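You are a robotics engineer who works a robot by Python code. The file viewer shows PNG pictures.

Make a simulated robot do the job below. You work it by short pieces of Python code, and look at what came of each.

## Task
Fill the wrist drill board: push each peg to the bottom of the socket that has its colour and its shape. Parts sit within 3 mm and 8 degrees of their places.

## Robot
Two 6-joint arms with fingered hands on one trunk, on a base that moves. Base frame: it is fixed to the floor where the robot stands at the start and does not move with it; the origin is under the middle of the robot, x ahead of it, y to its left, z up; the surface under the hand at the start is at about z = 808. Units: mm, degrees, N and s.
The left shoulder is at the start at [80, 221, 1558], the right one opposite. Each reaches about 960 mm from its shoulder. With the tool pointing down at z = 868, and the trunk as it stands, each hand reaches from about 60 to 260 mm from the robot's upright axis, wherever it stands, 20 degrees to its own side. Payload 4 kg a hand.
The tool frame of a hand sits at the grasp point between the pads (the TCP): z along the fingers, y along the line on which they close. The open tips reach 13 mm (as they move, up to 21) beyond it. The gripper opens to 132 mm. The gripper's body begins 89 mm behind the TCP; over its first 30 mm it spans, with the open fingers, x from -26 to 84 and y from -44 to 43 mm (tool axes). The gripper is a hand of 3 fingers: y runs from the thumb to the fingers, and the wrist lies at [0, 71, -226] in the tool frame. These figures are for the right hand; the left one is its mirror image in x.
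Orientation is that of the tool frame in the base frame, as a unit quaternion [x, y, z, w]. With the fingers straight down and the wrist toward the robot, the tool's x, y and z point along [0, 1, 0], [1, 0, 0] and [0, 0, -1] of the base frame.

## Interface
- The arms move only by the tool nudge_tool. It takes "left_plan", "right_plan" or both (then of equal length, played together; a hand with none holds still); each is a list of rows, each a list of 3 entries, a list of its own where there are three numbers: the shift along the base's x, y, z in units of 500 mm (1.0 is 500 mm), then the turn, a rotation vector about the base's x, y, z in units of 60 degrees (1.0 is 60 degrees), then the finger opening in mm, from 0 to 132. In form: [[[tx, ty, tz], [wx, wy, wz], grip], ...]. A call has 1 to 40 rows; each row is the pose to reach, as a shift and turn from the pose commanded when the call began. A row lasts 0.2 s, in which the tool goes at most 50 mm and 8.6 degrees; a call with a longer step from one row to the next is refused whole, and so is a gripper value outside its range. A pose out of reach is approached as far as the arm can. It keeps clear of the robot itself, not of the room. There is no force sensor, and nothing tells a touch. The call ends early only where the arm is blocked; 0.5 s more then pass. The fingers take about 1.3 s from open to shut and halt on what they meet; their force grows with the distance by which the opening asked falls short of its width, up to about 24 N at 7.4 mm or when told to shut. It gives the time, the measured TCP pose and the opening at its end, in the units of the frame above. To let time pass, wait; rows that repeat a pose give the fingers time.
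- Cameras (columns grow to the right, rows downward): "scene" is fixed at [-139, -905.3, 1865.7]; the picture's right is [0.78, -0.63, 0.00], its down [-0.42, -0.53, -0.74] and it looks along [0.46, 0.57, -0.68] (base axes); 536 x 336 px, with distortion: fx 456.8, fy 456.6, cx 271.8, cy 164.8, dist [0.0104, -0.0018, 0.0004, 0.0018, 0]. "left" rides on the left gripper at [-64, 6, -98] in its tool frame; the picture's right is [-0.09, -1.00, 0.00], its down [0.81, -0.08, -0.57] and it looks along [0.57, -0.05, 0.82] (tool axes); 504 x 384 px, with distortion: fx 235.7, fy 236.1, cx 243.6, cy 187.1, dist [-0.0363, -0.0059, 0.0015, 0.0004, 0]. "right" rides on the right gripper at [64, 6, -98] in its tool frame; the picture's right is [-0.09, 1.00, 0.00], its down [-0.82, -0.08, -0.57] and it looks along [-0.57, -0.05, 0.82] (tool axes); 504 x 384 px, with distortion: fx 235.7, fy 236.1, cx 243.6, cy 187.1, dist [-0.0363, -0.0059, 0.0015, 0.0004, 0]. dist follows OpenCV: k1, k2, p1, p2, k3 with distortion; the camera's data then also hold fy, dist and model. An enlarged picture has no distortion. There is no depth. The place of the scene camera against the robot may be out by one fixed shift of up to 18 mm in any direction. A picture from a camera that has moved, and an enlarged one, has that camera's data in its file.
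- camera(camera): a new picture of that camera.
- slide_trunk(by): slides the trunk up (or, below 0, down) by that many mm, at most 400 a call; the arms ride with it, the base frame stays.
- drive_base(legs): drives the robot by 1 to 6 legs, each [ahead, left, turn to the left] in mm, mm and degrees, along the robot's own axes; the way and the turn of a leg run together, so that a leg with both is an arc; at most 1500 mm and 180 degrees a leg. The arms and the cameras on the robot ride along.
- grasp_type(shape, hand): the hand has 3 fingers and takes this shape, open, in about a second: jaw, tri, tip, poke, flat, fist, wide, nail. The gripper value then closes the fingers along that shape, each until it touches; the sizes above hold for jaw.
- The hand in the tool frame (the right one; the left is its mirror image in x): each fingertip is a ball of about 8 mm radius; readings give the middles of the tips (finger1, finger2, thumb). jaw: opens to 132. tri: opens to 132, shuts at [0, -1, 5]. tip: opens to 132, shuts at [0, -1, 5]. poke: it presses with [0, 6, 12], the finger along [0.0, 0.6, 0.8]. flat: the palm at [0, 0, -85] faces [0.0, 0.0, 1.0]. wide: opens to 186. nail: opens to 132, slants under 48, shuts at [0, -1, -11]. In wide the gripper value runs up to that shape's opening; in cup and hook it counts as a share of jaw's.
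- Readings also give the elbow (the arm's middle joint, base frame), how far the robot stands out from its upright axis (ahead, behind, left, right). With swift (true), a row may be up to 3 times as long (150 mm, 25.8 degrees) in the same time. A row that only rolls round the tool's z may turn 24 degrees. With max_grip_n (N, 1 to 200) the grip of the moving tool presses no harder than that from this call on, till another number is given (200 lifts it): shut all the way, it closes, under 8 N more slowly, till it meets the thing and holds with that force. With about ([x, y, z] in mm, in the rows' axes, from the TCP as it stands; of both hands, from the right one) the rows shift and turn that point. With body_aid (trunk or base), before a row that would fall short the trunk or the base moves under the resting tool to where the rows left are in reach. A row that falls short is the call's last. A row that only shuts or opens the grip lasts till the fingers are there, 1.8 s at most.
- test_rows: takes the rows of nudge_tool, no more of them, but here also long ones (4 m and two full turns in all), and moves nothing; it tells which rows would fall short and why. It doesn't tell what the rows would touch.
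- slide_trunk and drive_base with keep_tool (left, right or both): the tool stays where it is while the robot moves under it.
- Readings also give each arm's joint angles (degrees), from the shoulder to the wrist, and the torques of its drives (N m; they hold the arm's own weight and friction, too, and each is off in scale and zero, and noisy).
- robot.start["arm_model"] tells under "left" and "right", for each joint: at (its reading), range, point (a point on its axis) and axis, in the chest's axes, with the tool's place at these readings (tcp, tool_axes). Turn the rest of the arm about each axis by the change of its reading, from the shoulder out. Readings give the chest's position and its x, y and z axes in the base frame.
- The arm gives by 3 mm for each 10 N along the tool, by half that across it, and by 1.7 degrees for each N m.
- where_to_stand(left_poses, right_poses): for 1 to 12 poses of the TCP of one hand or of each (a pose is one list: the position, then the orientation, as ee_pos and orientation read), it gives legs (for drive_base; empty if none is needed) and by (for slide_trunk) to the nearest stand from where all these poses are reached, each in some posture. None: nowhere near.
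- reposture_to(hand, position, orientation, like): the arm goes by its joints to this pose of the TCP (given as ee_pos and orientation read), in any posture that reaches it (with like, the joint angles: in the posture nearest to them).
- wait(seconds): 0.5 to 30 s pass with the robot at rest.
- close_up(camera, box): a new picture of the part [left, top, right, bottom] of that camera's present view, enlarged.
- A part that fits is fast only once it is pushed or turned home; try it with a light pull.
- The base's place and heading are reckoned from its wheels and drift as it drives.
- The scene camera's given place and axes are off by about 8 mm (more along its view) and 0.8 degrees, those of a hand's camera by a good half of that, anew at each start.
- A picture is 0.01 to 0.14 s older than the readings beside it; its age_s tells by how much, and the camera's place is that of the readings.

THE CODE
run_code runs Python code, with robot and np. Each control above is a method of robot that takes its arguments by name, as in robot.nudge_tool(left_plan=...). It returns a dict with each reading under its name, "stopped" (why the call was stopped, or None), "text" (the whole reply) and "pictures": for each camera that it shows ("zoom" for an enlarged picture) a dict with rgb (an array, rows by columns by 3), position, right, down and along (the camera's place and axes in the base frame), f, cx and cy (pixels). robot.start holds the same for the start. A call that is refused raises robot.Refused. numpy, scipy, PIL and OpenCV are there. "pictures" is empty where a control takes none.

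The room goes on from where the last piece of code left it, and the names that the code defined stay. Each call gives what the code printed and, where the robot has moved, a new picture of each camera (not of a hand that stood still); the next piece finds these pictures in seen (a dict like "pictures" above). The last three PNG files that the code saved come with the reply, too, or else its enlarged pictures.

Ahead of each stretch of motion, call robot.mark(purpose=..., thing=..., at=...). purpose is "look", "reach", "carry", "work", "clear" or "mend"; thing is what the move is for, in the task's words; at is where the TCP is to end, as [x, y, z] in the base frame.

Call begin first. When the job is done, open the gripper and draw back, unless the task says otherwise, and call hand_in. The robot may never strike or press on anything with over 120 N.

Request:
begin()

```text
The code runs in /workdir/runs/start0.
clock: 0.0
left_ee_pos: [349.2, 698.3, 1024.0]
left_orientation: [0.707, 0.707, -0.001, 0.0]
left_opening: 132.0
left_shape: jaw
left_fingertips: [[-11.8, 74.1, 4.8], [12.0, 73.2, 4.0], [0.0, -74.9, 4.3]]
left_joint angles: [54.9, 33.6, 0.0, 60.3, -35.3, -114.9, -64.1]
left_joint torques: [0.47, 20.35, 0.52, 5.0, -0.34, 0.0, -0.01]
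left_elbow: [218.1, 415.3, 1266.9]
right_ee_pos: [637.4, -238.9, 986.3]
right_orientation: [0.707, 0.707, -0.002, 0.0]
right_opening: 131.7
right_shape: jaw
right_fingertips: [[12.0, 74.2, 4.5], [-12.3, 73.6, 5.3], [-0.3, -75.5, 4.1]]
right_joint angles: [1.7, 47.7, 0.0, 28.3, -1.2, -115.8, -1.9]
right_joint torques: [0.56, 31.89, -2.02, 7.56, -0.2, -0.95, -0.22]
right_elbow: [383.4, -230.8, 1334.5]
trunk travel left (down, up): [-810.0, 30.0]
robot x, y, heading: [0.1, -2.2, 0.1]
stands out: [764.0, 290.0, 753.0, 293.0]
chest position: [4.6, 2.7, 1558.2]
chest axes: [[1.0, 0.0, -0.003], [0.0, 1.0, -0.0012], [0.003, 0.0012, 1.0]]
at 0 s; pictures: scene, right, left
```

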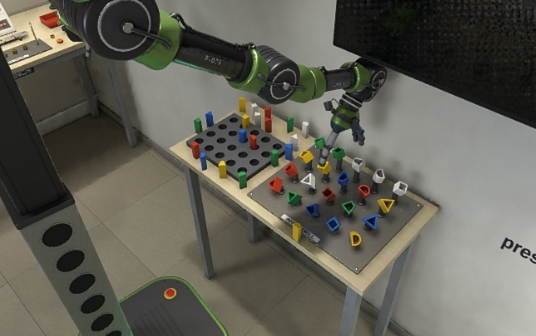

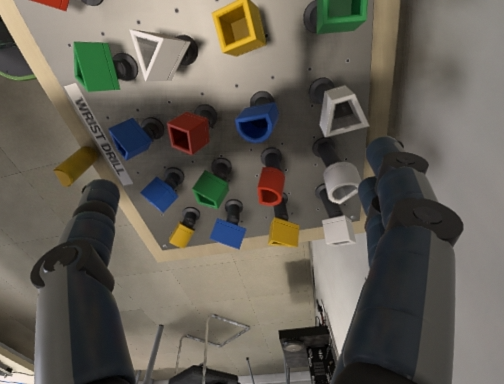

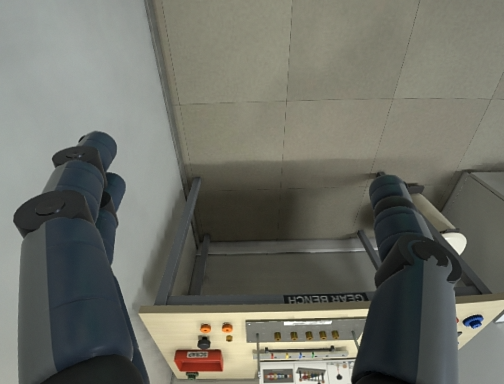

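```python
import numpy as np, cv2
from PIL import Image
print(robot.start.keys())
for k,p in robot.start['pictures'].items():
    print(k,{a:b for a,b in p.items() if a!='rgb'})
r=robot.close_up(camera='scene',box=[240,130,440,290])
print(r['text'])
z=r['pictures']['zoom'];print(z['rgb'].shape,{a:b for a,b in z.items() if a!='rgb'})
Image.fromarray(z['rgb']).save('a.png')
r=robot.close_up(camera='scene',box=[165,85,325,205])
Image.fromarray(r['pictures']['zoom']['rgb']).save('b.png')
print(robot.start['arm_model'])
```

```text
dict_keys(['stopped', 'text', 'clock', 'left_ee_pos', 'left_orientation', 'left_opening', 'left_shape', 'left_fingertips', 'left_joint angles', 'left_joint torques', 'left_elbow', 'right_ee_pos', 'right_orientation', 'right_opening', 'right_shape', 'right_fingertips', 'right_joint angles', 'right_joint torques', 'right_elbow', 'trunk travel left (down, up)', 'robot x, y, heading', 'stands out', 'chest position', 'chest axes', 'pictures', 'arm_model'])
scene {'position': array([-139. , -905.3, 1865.7]), 'right': array([ 0.7796, -0.6263,  0.    ]), 'down': array([-0.4229, -0.5264, -0.7376]), 'along': array([ 0.462 ,  0.575 , -0.6753]), 'f': 456.8, 'cx': 271.8, 'cy': 164.8, 'fy': 456.6, 'dist': array([ 0.0104, -0.0018,  0.0004,  0.0018,  0.    ]), 'model': 'radial', 'age_s': 0.078}
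right {'position': array([ 644.4, -174.5, 1083.2]), 'right': array([ 0.9956, -0.0933, -0.0015]), 'down': array([-0.0755, -0.8139,  0.5761]), 'along': array([-0.055 , -0.5734, -0.8174]), 'f': 235.7, 'cx': 243.6, 'cy': 187.1, 'fy': 236.1, 'dist': array([-0.0363, -0.0059,  0.0015,  0.0004,  0.    ]), 'model': 'radial', 'age_s': 0.097}
left {'position': array([ 352.1,  635. , 1121.2]), 'right': array([-0.9958, -0.0919,  0.002 ]), 'down': array([-0.0742,  0.815 ,  0.5747]), 'along': array([-0.0544,  0.572 , -0.8184]), 'f': 235.7, 'cx': 243.6, 'cy': 187.1, 'fy': 236.1, 'dist': array([-0.0363, -0.0059,  0.0015,  0.0004,  0.    ]), 'model': 'radial', 'age_s': 0.065}
2.07 times; it has an f, cx and cy of its own
(332, 536, 3) {'position': array([-139. , -905.3, 1865.7]), 'right': array([ 0.7796, -0.6263,  0.    ]), 'down': array([-0.4229, -0.5264, -0.7376]), 'along': array([ 0.462 ,  0.575 , -0.6753]), 'f': 947.7, 'cx': 127.0, 'cy': 72.2, 'age_s': 0.078}
{'left': {'at': [54.85, 33.61, 0.0, 60.33, -35.33, -114.89, -64.07], 'range': [[-107.0, 107.0], [-66.0, 124.0], [0.0, 0.0], [2.0, 147.0], [-164.0, 164.0], [-115.0, 115.0], [-172.0, 172.0]], 'point': [[75.0, 218.8, 104.2], [75.3, 218.9, 0.6], [111.4, 269.9, -92.9], [213.9, 414.8, -290.0], [278.3, 506.3, -320.0], [411.8, 696.0, -303.4], [367.1, 696.1, -357.3]], 'axis': [[-0.003, -0.0012, 1.0], [0.8177, -0.5757, 0.0018], [0.0, 0.0, 0.0], [0.8177, -0.5757, 0.0018], [-0.5741, -0.8157, -0.0715], [0.6917, -0.4364, -0.5754], [0.6391, -0.0012, 0.7691]], 'slides': [False, False, False, False, False, False, False], 'tcp': [342.2, 696.3, -529.4], 'tool_axes': [[0.0, 1.0, 0.0016], [1.0, 0.0, 0.0048], [0.0048, 0.0016, -1.0]]}, 'right': {'at': [1.74, 47.66, 0.0, 28.26, -1.23, -115.81, -1.88], 'range': [[-107.0, 107.0], [-66.0, 124.0], [0.0, 0.0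], [2.0, 147.0], [-164.0, 164.0], [-115.0, 115.0], [-172.0, 172.0]], 'point': [[75.0, -222.9, 103.7], [75.3, -222.7, 0.1], [158.7, -225.2, -75.4], [378.6, -231.7, -223.5], [475.7, -234.6, -286.6], [701.3, -241.4, -342.5], [656.6, -241.3, -396.4]], 'axis': [[0.003, 0.0012, -1.0], [-0.0304, -0.9995, -0.0013], [0.0, 0.0, 0.0], [-0.0304, -0.9995, -0.0013], [0.9702, -0.0292, -0.2404], [-0.0253, -0.9995, 0.0195], [-0.6392, 0.0012, -0.769]], 'slides': [False, False, False, False, False, False, False], 'tcp': [631.7, -241.0, -568.5], 'tool_axes': [[0.0, 1.0, 0.0015], [1.0, 0.0, 0.0047], [0.0047, 0.0015, -1.0]]}}
at 0 s; pictures: a.png, b.png
```

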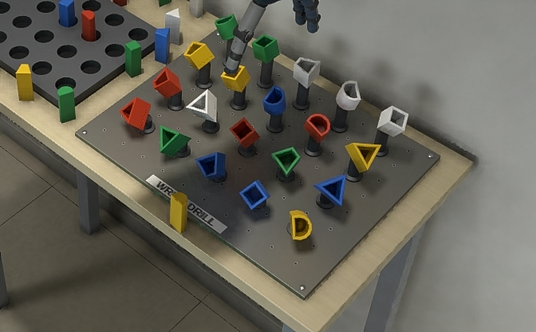

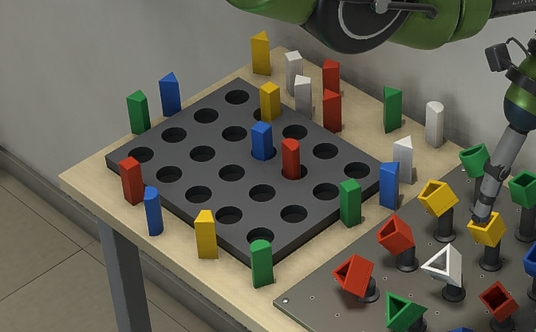

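```python
def zoom(cam,box):
    return robot.close_up(camera=cam,box=[int(b) for b in box])['pictures']['zoom']
def mosaic(cam,x0,y0,x1,y1,sc=6):
    # returns undistorted mosaic at scale sc
    out=None
    base=robot.camera(camera=cam)['pictures'][cam]
    H,W=base['rgb'].shape[:2]
    tw,th=W//sc,H//sc
    f=base['f']*sc
    OW,OH=int((x1-x0)*sc),int((y1-y0)*sc)
    cx=(base['cx']-x0)*sc; cy=(base['cy']-y0)*sc
    out=np.zeros((OH,OW,3),np.uint8)
    ys=list(np.arange(y0,y1,th-6)); xs=list(np.arange(x0,x1,tw-6))
    for y in ys:
        for x in xs:
            xx=min(max(x-3,0),W-tw); yy=min(max(y-3,0),H-th)
            z=zoom(cam,[xx,yy,xx+tw,yy+th])
            s=f/z['f']
            M=np.array([[s,0,cx-s*z['cx']],[0,s,cy-s*z['cy']]])
            im=cv2.warpAffine(z['rgb'],M,(OW,OH),flags=cv2.INTER_LINEAR)
            m=np.zeros(z['rgb'].shape[:2],np.uint8); m[2:-2,2:-2]=255
            m=cv2.warpAffine(m,M,(OW,OH),flags=cv2.INTER_LINEAR)==255
            out[m]=im[m]
    d=dict(z); d.update(rgb=out,f=f,cx=cx,cy=cy)
    return d
import time
t=time.time()
z=zoom('scene',[180,90,269,146]); print({a:b for a,b in z.items() if a!='rgb'},z['rgb'].shape,time.time()-t)
S1=mosaic('scene',170,85,330,200)
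S2=mosaic('scene',240,125,440,285)
print(time.time()-t)
Image.fromarray(S1['rgb']).save('a.png');Image.fromarray(S2['rgb']).save('b.png')
```

```text
{'position': array([-139. , -905.3, 1865.7]), 'right': array([ 0.7796, -0.6263,  0.    ]), 'down': array([-0.4229, -0.5264, -0.7376]), 'along': array([ 0.462 ,  0.575 , -0.6753]), 'f': 2705.1, 'cx': 548.3, 'cy': 443.0, 'age_s': 0.078} (332, 536, 3) 0.8266770839691162
12.960795879364014
at 0 s; pictures: a.png, b.png
```

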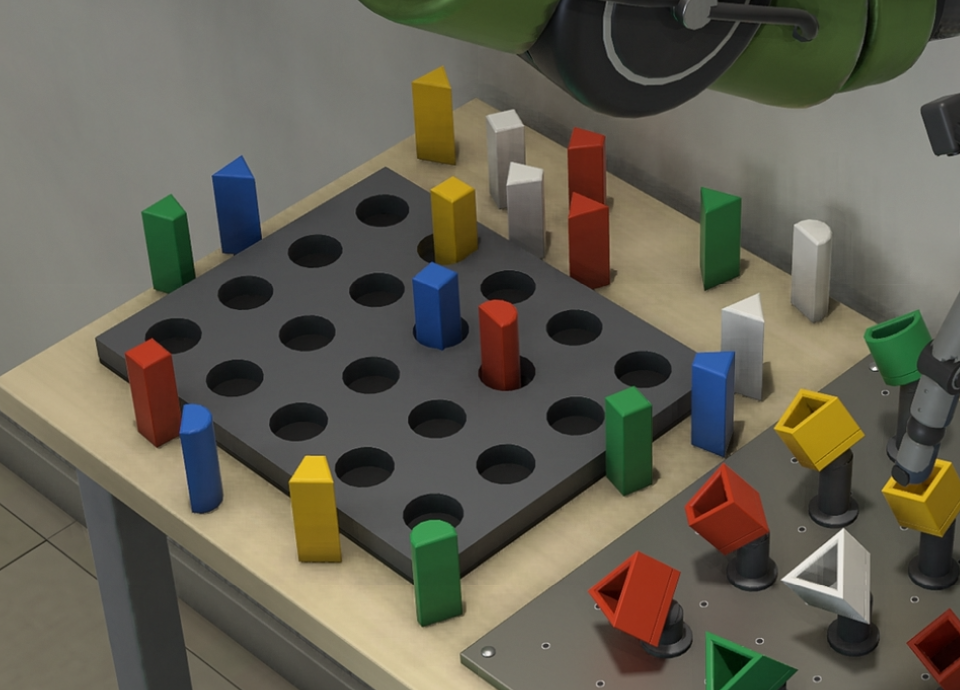

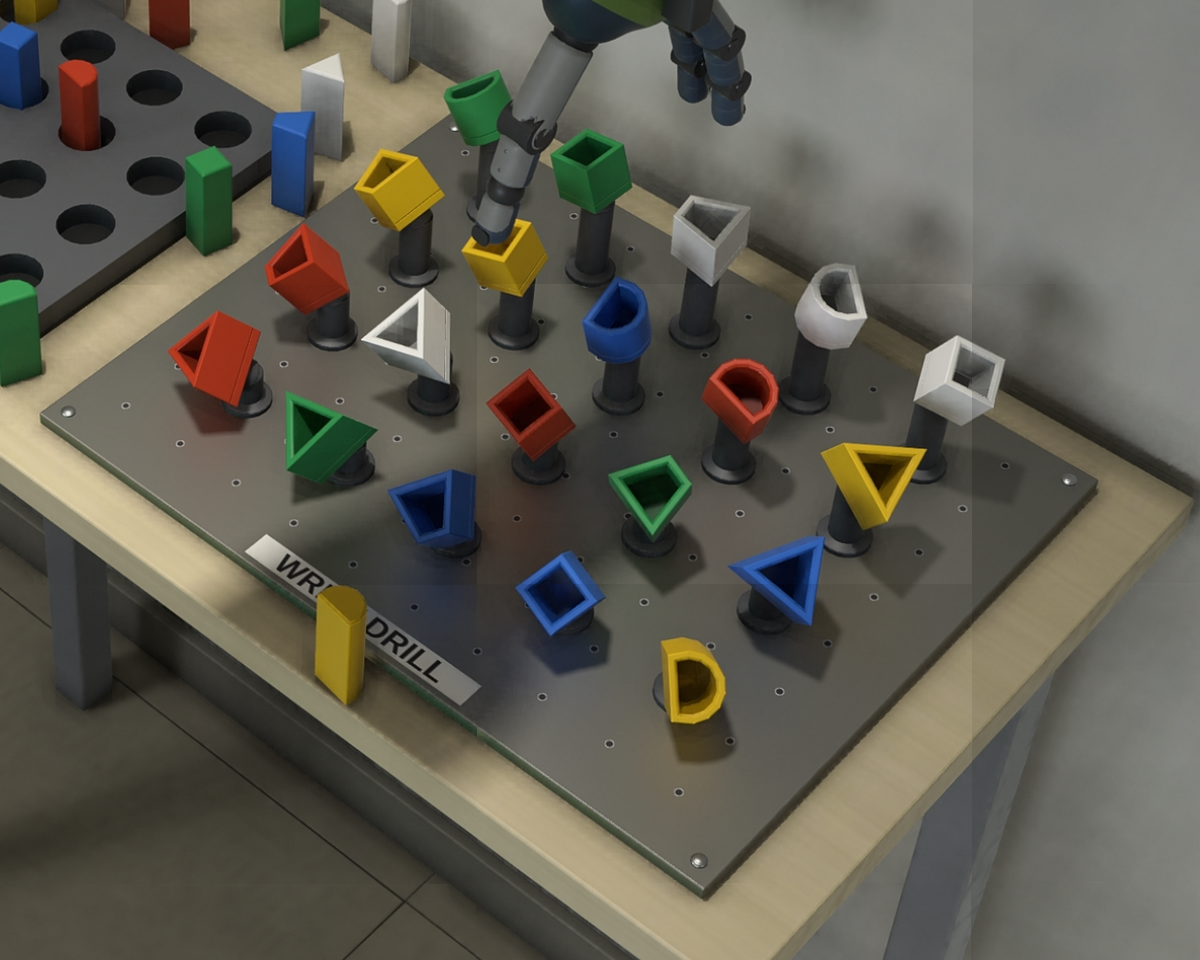

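```python
import os, sys
print(os.cpu_count())
R0=mosaic('right',20,0,400,270,sc=4)
Image.fromarray(R0['rgb']).save('a.png')
import scipy; print(scipy.__version__, cv2.__version__)
for m in ['numba','torch','matplotlib','skimage']:
    try: __import__(m); print(m,'ok')
    except Exception as e: print(m,'no')
```

```text
2
1.16.1 4.12.0
numba no
torch no
matplotlib no
skimage no
at 0 s; pictures: a.png
```

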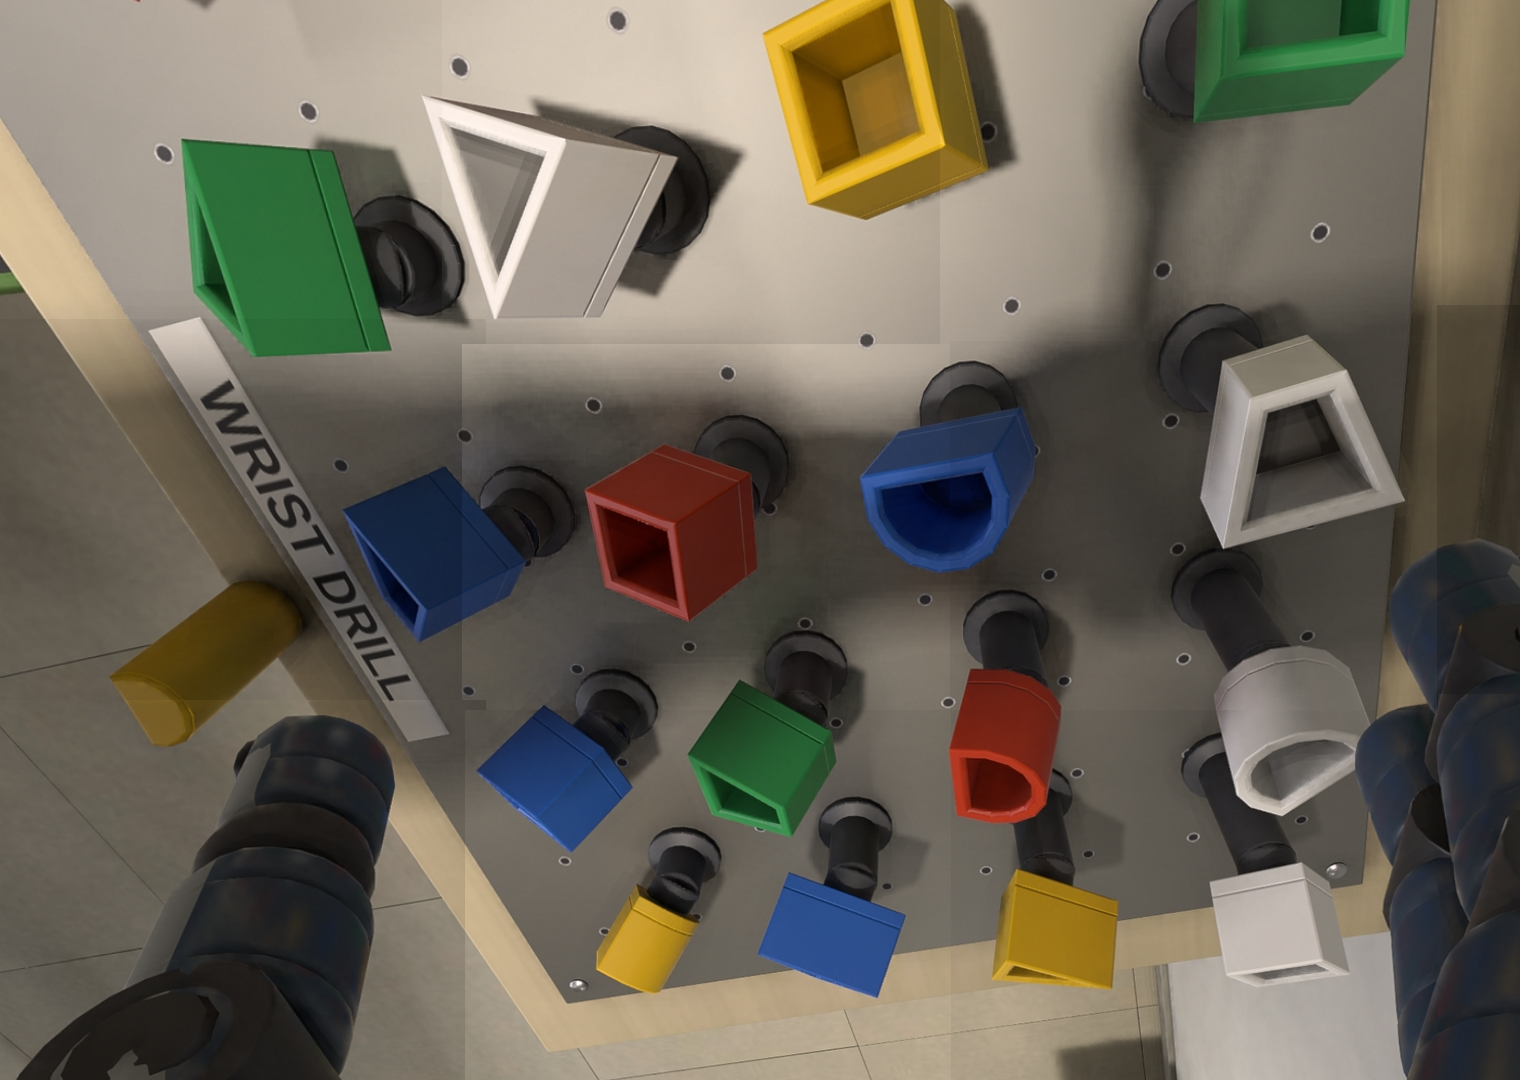

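```python
def ray(c,uv):
    uv=np.asarray(uv,float)
    x=(uv[...,0]-c['cx'])/c['f']; y=(uv[...,1]-c['cy'])/c['f']
    d=x[...,None]*c['right']+y[...,None]*c['down']+c['along']
    return d/np.linalg.norm(d,axis=-1,keepdims=True)
def onz(c,uv,z):
    d=ray(c,uv); t=(z-c['position'][2])/d[...,2]
    return c['position']+t[...,None]*d
def proj(c,P):
    Q=np.asarray(P,float)-c['position']
    z=Q@c['along']
    return np.stack([c['cx']+c['f']*(Q@c['right'])/z,c['cy']+c['f']*(Q@c['down'])/z],-1)
def tri(obs):
    A=np.zeros((3,3));b=np.zeros(3)
    for c,uv in obs:
        d=ray(c,uv);M=np.eye(3)-np.outer(d,d);A+=M;b+=M@c['position']
    P=np.linalg.solve(A,b)
    return P,[np.linalg.norm(np.cross(P-c['position'],ray(c,uv))) for c,uv in obs]
np.set_printoptions(precision=2,suppress=True,linewidth=170)
for n,a,b in [('screw near right',(699,860),(578,985)),('screw far right',(1069,480),(1336,870)),('lab1',(245,551),(150,332)),('lab2',(266,535),(200,318)),('lab3',(464,705),(408,741)),('lab4',(481,687),(448,734)),
  ('wt tip',(362,341),(423,97)),('wt 2',(424,288),(566,139)),('wt3',(432,375),(496,317)),
  ('ws1',(957,336),(1340,958)),('tab corner',(1192,499),(1400,930))]:
    print(n,tri([(S2,a),(R0,b)]),onz(S2,a,808),onz(R0,b,808))
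pegs0={'Ytri':(436,158),'Wtrap':(510,200),'Rtrap':(590,218),'Wsq':(528,246),'Rtri':(590,280),'Gtri':(720,277),'WD':(810,311),'Wtri':(745,390),'Btrap':(712,444),'Gsq':(630,482),'GD':(438,615),'Ytrap':(319,553),'BD':(204,502),'Rsq':(158,432),'Gtrap':(175,280),'Btri':(241,245)}
for k,v in pegs0.items(): print(k,onz(S1,v,800))
print('table corners',onz(S1,[(0,385),(474,99)],800),onz(S2,[(1192,499)],800))
print('board',onz(S2,[(41,413),(703,887),(1097,482),(450,117)],808))
print('rack',onz(S1,[(97,340),(385,168),(720,370),(430,580)],820))
```

```text
screw near right (array([ 488.58, -477.82,  816.97]), [np.float64(9.140633782709624), np.float64(9.140633782709731)]) [ 502.17 -478.99  808.  ] [ 477.37 -480.    808.  ]
screw far right (array([ 800.67, -441.67,  817.58]), [np.float64(11.734370496726036), np.float64(11.734370496725976)]) [ 824.92 -436.62  808.  ] [ 792.99 -441.66  808.  ]
lab1 (array([ 449.76, -211.27,  822.21]), [np.float64(3.253323002818257), np.float64(3.2533230028184454)]) [ 458.92 -205.12  808.  ] [ 436.78 -210.55  808.  ]
lab2 (array([ 464.59, -209.5 ,  822.28]), [np.float64(3.554297575050379), np.float64(3.5542975750504433)]) [ 474.16 -203.55  808.  ] [ 452.19 -208.44  808.  ]
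lab3 (array([ 467.05, -346.88,  819.39]), [np.float64(7.666957661216185), np.float64(7.66695766121615)]) [ 478.87 -346.53  808.  ] [ 454.02 -348.4   808.  ]
lab4 (array([ 481.15, -344.79,  819.37]), [np.float64(6.893893137861211), np.float64(6.893893137861337)]) [ 492.75 -343.7   808.  ] [ 469.29 -346.79  808.  ]
wt tip (array([ 559.6 , -171.44,  871.79]), [np.float64(3.7868035098223), np.float64(3.7868035098221067)]) [ 605.85 -128.36  808.  ] [ 530.98 -166.44  808.  ]
wt 2 (array([ 591.81, -180.35,  896.75]), [np.float64(4.412905743226664), np.float64(4.412905743226848)]) [ 660.93 -118.39  808.  ] [ 562.72 -177.93  808.  ]
wt3 (array([ 565.15, -211.83,  876.13]), [np.float64(8.20858493046179), np.float64(8.208584930461887)]) [ 618.07 -171.81  808.  ] [ 532.02 -215.65  808.  ]
ws1 (array([ 756.51, -386.2 ,  907.53]), [np.float64(9.427549086300665), np.float64(9.427549086300724)]) [ 863.64 -330.43  808.  ] [ 803.44 -492.94  808.  ]
tab corner (array([ 840.7 , -487.75,  810.91]), [np.float64(14.930893925159516), np.float64(14.930893925159413)]) [ 863.8 -484.9  808. ] [ 825.1  -478.09  808.  ]
Ytri [696.56 318.89 800.  ]
Wtrap [706.69 251.5  800.  ]
Rtrap [735.1  203.95 800.  ]
Wsq [686.16 205.6  800.  ]
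Rtri [695.25 153.78 800.  ]
Gtri [760.59 105.16 800.  ]
WD [781.95  44.67 800.  ]
Wtri [701.7   13.14 800.  ]
Btrap [655.   -11.43 800.  ]
Gsq [596.99  -6.92 800.  ]
GD [447.52 -24.65 800.  ]
Ytrap [424.38  56.42 800.  ]
BD [396.88 132.19 800.  ]
Rsq [408.44 200.2  800.  ]
Gtrap [492.94 316.31 800.  ]
Btri [544.73 320.55 800.  ]
table corners [[357.3  295.7  800.  ]
 [756.74 357.73 800.  ]] [[ 871.38 -481.72  800.  ]]
board [[ 435.87  -62.03  808.  ]
 [ 492.92 -490.23  808.  ]
 [ 835.15 -446.64  808.  ]
 [ 773.84  -17.75  808.  ]]
rack [[413.84 273.37 820.  ]
 [648.78 307.65 820.  ]
 [686.28  18.87 820.  ]
 [448.88 -16.87 820.  ]]
at 0 s; pictures: none, as the robot has not moved
```

```python
def rect(c,x0,x1,y0,y1,z,s=2.5):
    # top view: picture up = +x, picture right = -y
    ys=np.arange(y1,y0,-1/s); xs=np.arange(x1,x0,-1/s)
    X,Y=np.meshgrid(xs,ys,indexing='ij')
    uv=proj(c,np.stack([X,Y,np.full_like(X,z)],-1)).astype(np.float32)
    return cv2.remap(c['rgb'],uv[...,0],uv[...,1],cv2.INTER_LINEAR)
a=rect(S2,400,860,-520,0,808,1.8); b=rect(R0,400,860,-520,0,808,1.8)
Image.fromarray(np.hstack([a,b])).save('a.png')
z=zoom('right',[205,0,289,64]); z2=zoom('right',[305,78,389,142]); z3=zoom('right',[218,92,302,156]); z4=zoom('right',[118,22,202,86])
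print(z['rgb'].shape,z['f'])
Image.fromarray(np.vstack([np.hstack([z['rgb'],z2['rgb']]),np.hstack([z3['rgb'],z4['rgb']])])).resize((1512,1152),Image.BICUBIC).save('b.png')
```

```text
(383, 504, 3) 1315.6
at 0 s; pictures: a.png, b.png
```

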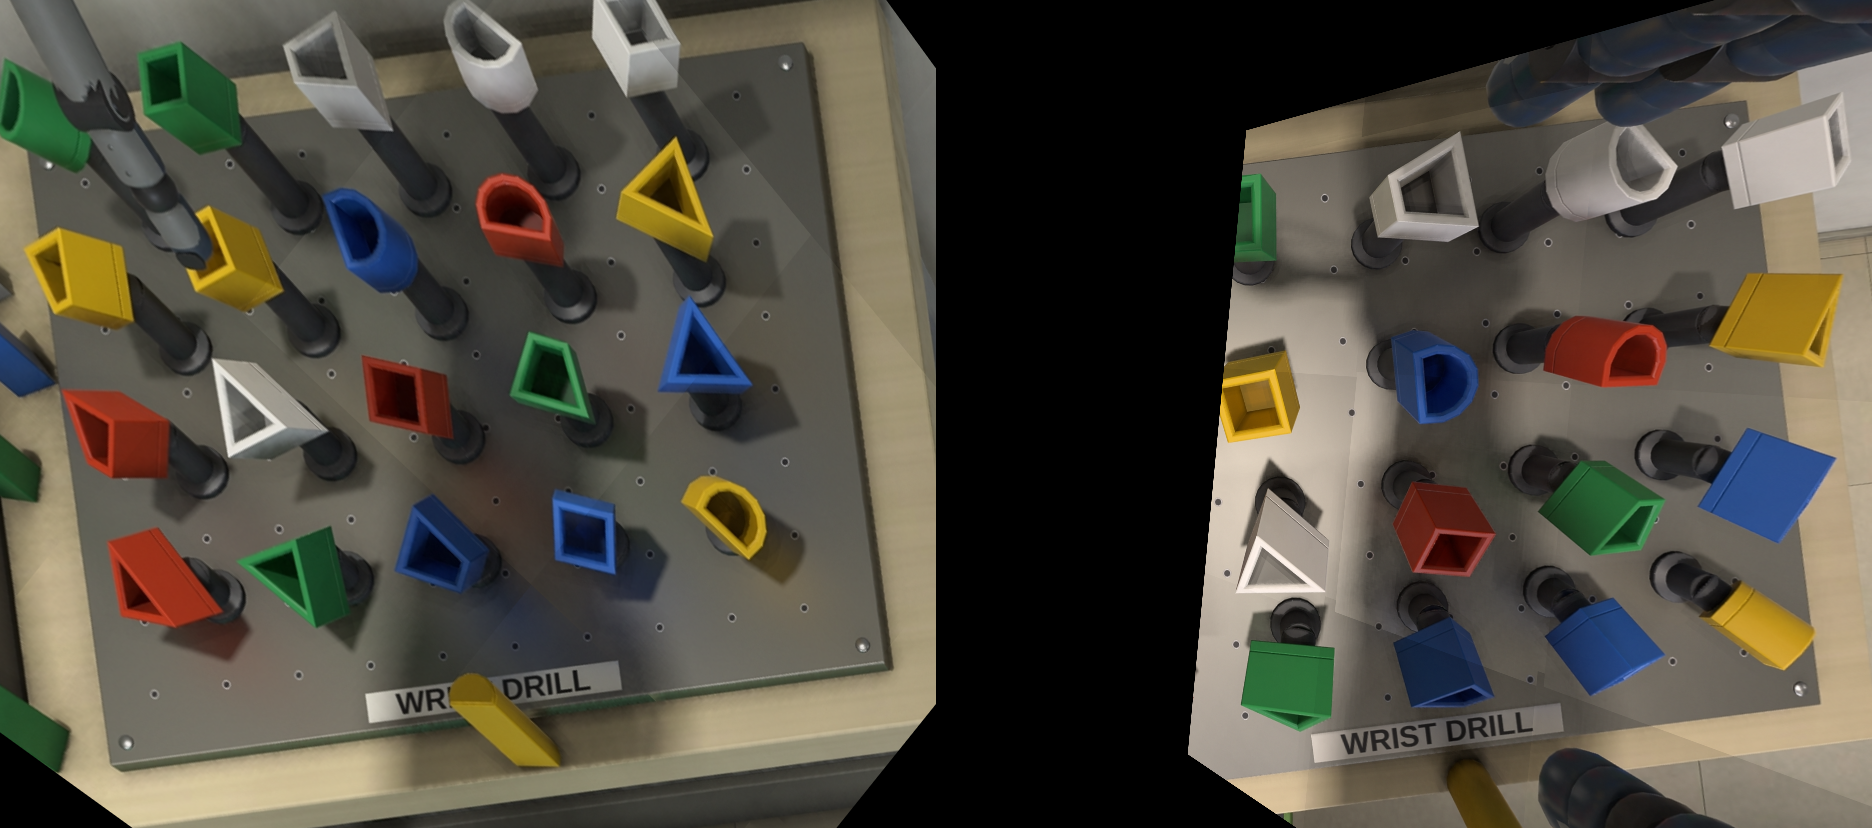

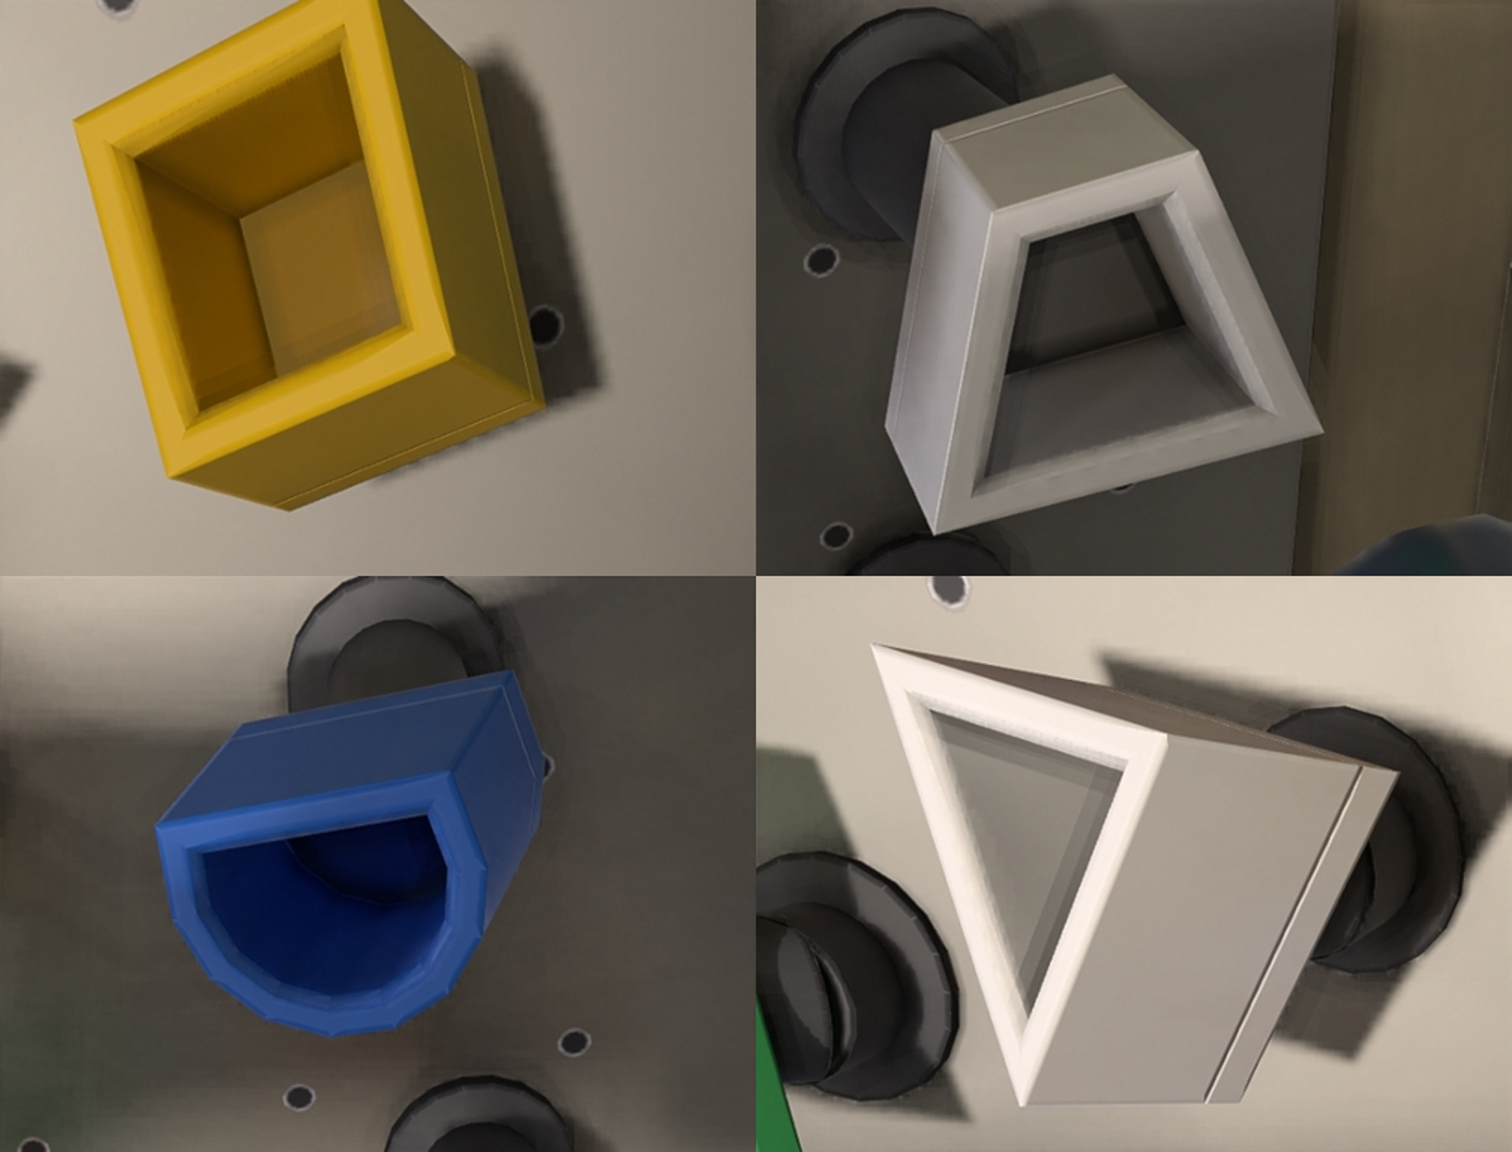

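```python
lib1=r'''
import numpy as np, cv2, time, pickle
from PIL import Image
from scipy.spatial.transform import Rotation as Rot
from scipy.optimize import least_squares
def mkT(R,p):
    T=np.eye(4);T[:3,:3]=R;T[:3,3]=p;return T
def inv(T):
    return mkT(T[:3,:3].T,-T[:3,:3].T@T[:3,3])
def dT(v):  # v: 3 translation mm, 3 rotvec deg
    return mkT(cv2.Rodrigues(np.radians(np.asarray(v[3:6],float)))[0],v[:3])
def logT(T):
    return np.r_[T[:3,3],np.degrees(Rot.from_matrix(T[:3,:3]).as_rotvec())]
def ap(T,P): return np.asarray(P,float)@T[:3,:3].T+T[:3,3]
def camT(c):
    R=np.stack([c['right'],c['down'],c['along']],1); U,_,V=np.linalg.svd(R)
    return mkT(U@V,c['position'])
def withT(c,T):
    d=dict(c); d.update(position=T[:3,3].copy(),right=T[:3,0].copy(),down=T[:3,1].copy(),along=T[:3,2].copy()); return d
def pj(c,Q): # Q in camera frame
    return np.stack([c['cx']+c['f']*Q[...,0]/Q[...,2],c['cy']+c['f']*Q[...,1]/Q[...,2]],-1)
DOTS=np.array([[(i-3.5)*40,(j-4.5)*40,0] for i in range(8) for j in range(10)],float)
def find_dots(c,TB,rng=4.0,thr=0.72):
    # c camera dict (pose in same frame as TB)
    s=6.; g=c['rgb'].astype(np.float32).mean(2); H,W=g.shape
    n=int((rng+4)*s); a=np.arange(-n,n+1)/s; X,Y=np.meshgrid(a,a)
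    m=int(3.6*s); b=np.arange(-m,m+1)/s; rr=np.hypot(*np.meshgrid(b,b))
    Tc=inv(camT(c))@TB; out=[]
    for k,d in enumerate(DOTS):
        Q=ap(Tc,d)
        if Q[2]<30: continue
        uv=pj(c,ap(Tc,np.stack([X+d[0],Y+d[1],0*X],-1))).astype(np.float32)
        if uv[...,0].min()<0 or uv[...,1].min()<0 or uv[...,0].max()>W-1 or uv[...,1].max()>H-1: continue
        p=cv2.remap(g,uv[...,0],uv[...,1],cv2.INTER_LINEAR)
        if p.min()<1: continue
        best=None
        for ring,cen in ((1,-1),(1,-.3),(.25,-1)):
            t=np.where(rr<1.65,cen,np.where(rr<2.25,ring,0)).astype(np.float32)
            t=cv2.GaussianBlur(t,(0,0),max(1.0,0.7*s*Q[2]/c['f']))
            r=cv2.matchTemplate(p,t,cv2.TM_CCOEFF_NORMED)
            iy,ix=np.unravel_index(r.argmax(),r.shape)
            if best is None or r.max()>best[0]: best=(r.max(),r,iy,ix)
        sc,r,iy,ix=best
        if sc<thr or min(iy,ix)<1 or max(iy,ix)>r.shape[0]-2: continue
        fx=0.5*(r[iy,ix-1]-r[iy,ix+1])/(r[iy,ix-1]-2*r[iy,ix]+r[iy,ix+1]); fy=0.5*(r[iy-1,ix]-r[iy+1,ix])/(r[iy-1,ix]-2*r[iy,ix]+r[iy+1,ix])
        o=np.array([(ix+fx+m-n)/s,(iy+fy+m-n)/s,0])
        out.append((k,pj(c,ap(Tc,d+o)),sc))
    return out
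def pnp(c,P,uv,T0,fs=0.5):
    # T: object in camera frame
    r=least_squares(lambda v:(pj(c,ap(T0@dT(v),P))-uv).ravel(),np.zeros(6),loss='soft_l1',f_scale=fs)
    return T0@dT(r.x),r.fun.reshape(-1,2)
'''
open('lib1.py','w').write(lib1); exec(lib1)
def rp(px,py): return np.array([860-py/1.8,-px/1.8,808])
# scene initial board pose
c0=(rp(154,694)+rp(736,96))/2; ey=rp(154,694)-rp(804,608); ey/=np.linalg.norm(ey); ex=np.cross(ey,[0,0,1])
TBs=mkT(np.stack([ex,ey,[0,0,1]],1),c0); print(logT(TBs))
for it,rg in enumerate((5,2)):
    D=find_dots(S2,TBs,rg); P=DOTS[[d[0] for d in D]]; uv=np.array([d[1] for d in D])
    T,res=pnp(S2,P,uv,inv(camT(S2))@TBs); TBs=camT(S2)@T; print(len(D),logT(TBs),np.median(np.abs(res)),np.abs(res).max())
DS=D
# hand
pts=[((699,860),(578,985)),((1069,480),(1336,870)),((245,551),(150,332)),((266,535),(200,318)),((464,705),(408,741)),((481,687),(448,734))]
cb=withT(S2,inv(TBs)@camT(S2)); P=onz(cb,[p[0] for p in pts],0); print(P)
T,res=pnp(R0,P,np.array([p[1] for p in pts],float),inv(camT(R0))@TBs,5); TBh=camT(R0)@T; print(logT(TBh),res)
for it,rg in enumerate((6,2)):
    D=find_dots(R0,TBh,rg); P=DOTS[[d[0] for d in D]]; uv=np.array([d[1] for d in D])
    T,res=pnp(R0,P,uv,inv(camT(R0))@TBh); TBh=camT(R0)@T; print(len(D),logT(TBh),np.median(np.abs(res)),np.abs(res).max())
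DR=D
```

```text
[ 640.56 -247.22  808.      0.      0.      7.54]
42 [ 628.25 -257.16  824.38   -0.27   -0.57    7.34] 0.08392981981549497 0.35889623688592565
42 [ 628.25 -257.16  824.38   -0.27   -0.57    7.34] 0.07353595278021885 0.36275619659966196
[[-163.78 -209.02    0.  ]
 [ 153.92 -209.22    0.  ]
 [-170.6    64.88    0.  ]
 [-155.59   64.41    0.  ]
 [-169.39  -76.34    0.  ]
 [-155.55  -75.37    0.  ]]
[ 611.32 -252.48  805.97   -0.74   -0.62    7.62] [[-0.17  0.72]
 [-0.38  0.1 ]
 [ 0.52 -1.51]
 [-1.17  1.24]
 [ 4.24  0.85]
 [-2.06 -1.24]]
31 [ 613.68 -253.14  807.78    0.01   -0.2     7.22] 0.04446107662172949 0.19064866309258832
33 [ 613.68 -253.14  807.77    0.01   -0.2     7.22] 0.04351257387355645 0.19952138459927937
at 0 s; pictures: none, as the robot has not moved
```

```python
TSC=inv(TBs)@camT(S2)   # scene camera in board frame
TR0=inv(TBh)@camT(R0)
S1b=withT(S1,TSC);S2b=withT(S2,TSC);R0b=withT(R0,TR0)
def show_tri(name,pairs):
    Ps=[]
    for a,b in pairs:
        P,e=tri([(S2b,a),b]); Ps.append(P); print(name,P,round(e[0],2))
    Ps=np.array(Ps); print('  sides',np.linalg.norm(Ps-np.roll(Ps,-1,0),axis=1))
zb=withT(z,TR0);z2b=withT(z2,TR0);z3b=withT(z3,TR0);z4b=withT(z4,TR0)
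def q(c,x,y,ox,oy): return (c,((x-ox+.5)/1.5-.5,(y-oy+.5)/1.504-.5))
show_tri('Wtrap',[((672,216),q(z2b,993,212,756,0)),((692,195),q(z2b,1198,150,756,0)),((749,205),q(z2b,1323,432,756,0)),((713,243),q(z2b,935,533,756,0))])
show_tri('Wtri',[((362,341),q(z4b,872,643,756,576)),((424,288),q(z4b,1167,735,756,576)),((432,375),q(z4b,1022,1106,756,576))])
show_tri('Wtri side',[((424,288),q(z4b,1167,735,756,576)),((450,303),q(z4b,1398,772,756,576)),((450,383),q(z4b,1242,1102,756,576)),((432,375),q(z4b,1022,1106,756,576))])
show_tri('Rsq',[((488,406),(R0b,(586,491))),((529,369),(R0b,(674,523))),((565,407),(R0b,(687,620))),((523,444),(R0b,(601,581)))])
def crop(c,x,y,w=130,s=3):
    im=c['rgb']; pad=cv2.copyMakeBorder(im,w,w,w,w,cv2.BORDER_CONSTANT)
    return cv2.resize(pad[int(y)+w-w//2:int(y)+w+w//2,int(x)+w-w//2:int(x)+w+w//2],None,fx=s,fy=s,interpolation=cv2.INTER_CUBIC)
SC={'GD':(480,110),'Gsq':(592,170),'Wtrap':(710,238),'WD':(830,305),'Wsq':(960,380),
    'Ytrap':(400,190),'Ysq':(505,258),'BD':(617,320),'RD':(740,400),'Ytri':(873,485),
    'Rtrap':(307,270),'Wtri':(408,335),'Rsq':(531,413),'Gtrap':(651,497),'Btri':(778,580),
    'Rtri':(215,357),'Gtri':(330,438),'Btrap':(433,510),'Bsq':(560,593),'YD':(692,681)}
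cs=[crop(S2,*v,w=120,s=3) for v in SC.values()]
Image.fromarray(np.vstack([np.hstack(cs[i*5:i*5+5]) for i in range(4)])).save('a.png')
```

```text
Wtrap [97.21 10.04 84.08] 0.5
Wtrap [115.29  11.57  85.61] 0.28
Wtrap [126.86 -16.34  88.34] 0.01
Wtrap [ 91.04 -19.38  87.33] 0.12
  sides [18.2  30.34 35.96 30.24]
Wtri [-52.84  92.76  44.43] 0.51
Wtri [-20.66  79.15  68.73] 0.19
Wtri [-53.19  49.24  50.91] 3.41
  sides [42.56 47.64 44.  ]
Wtri side [-20.66  79.15  68.73] 0.19
Wtri side [-5.41 72.42 51.49] 0.48
Wtri side [-37.17  45.39  34.65] 0.07
Wtri side [-53.19  49.24  50.91] 3.41
  sides [23.98 44.97 23.15 47.64]
Rsq [-50.42  11.2   52.09] 0.41
Rsq [-27.73   4.05  66.64] 0.04
Rsq [-34.04 -22.82  63.14] 1.01
Rsq [-56.9  -14.66  48.37] 2.04
  sides [27.89 27.83 28.41 26.92]
at 0 s; pictures: a.png
```

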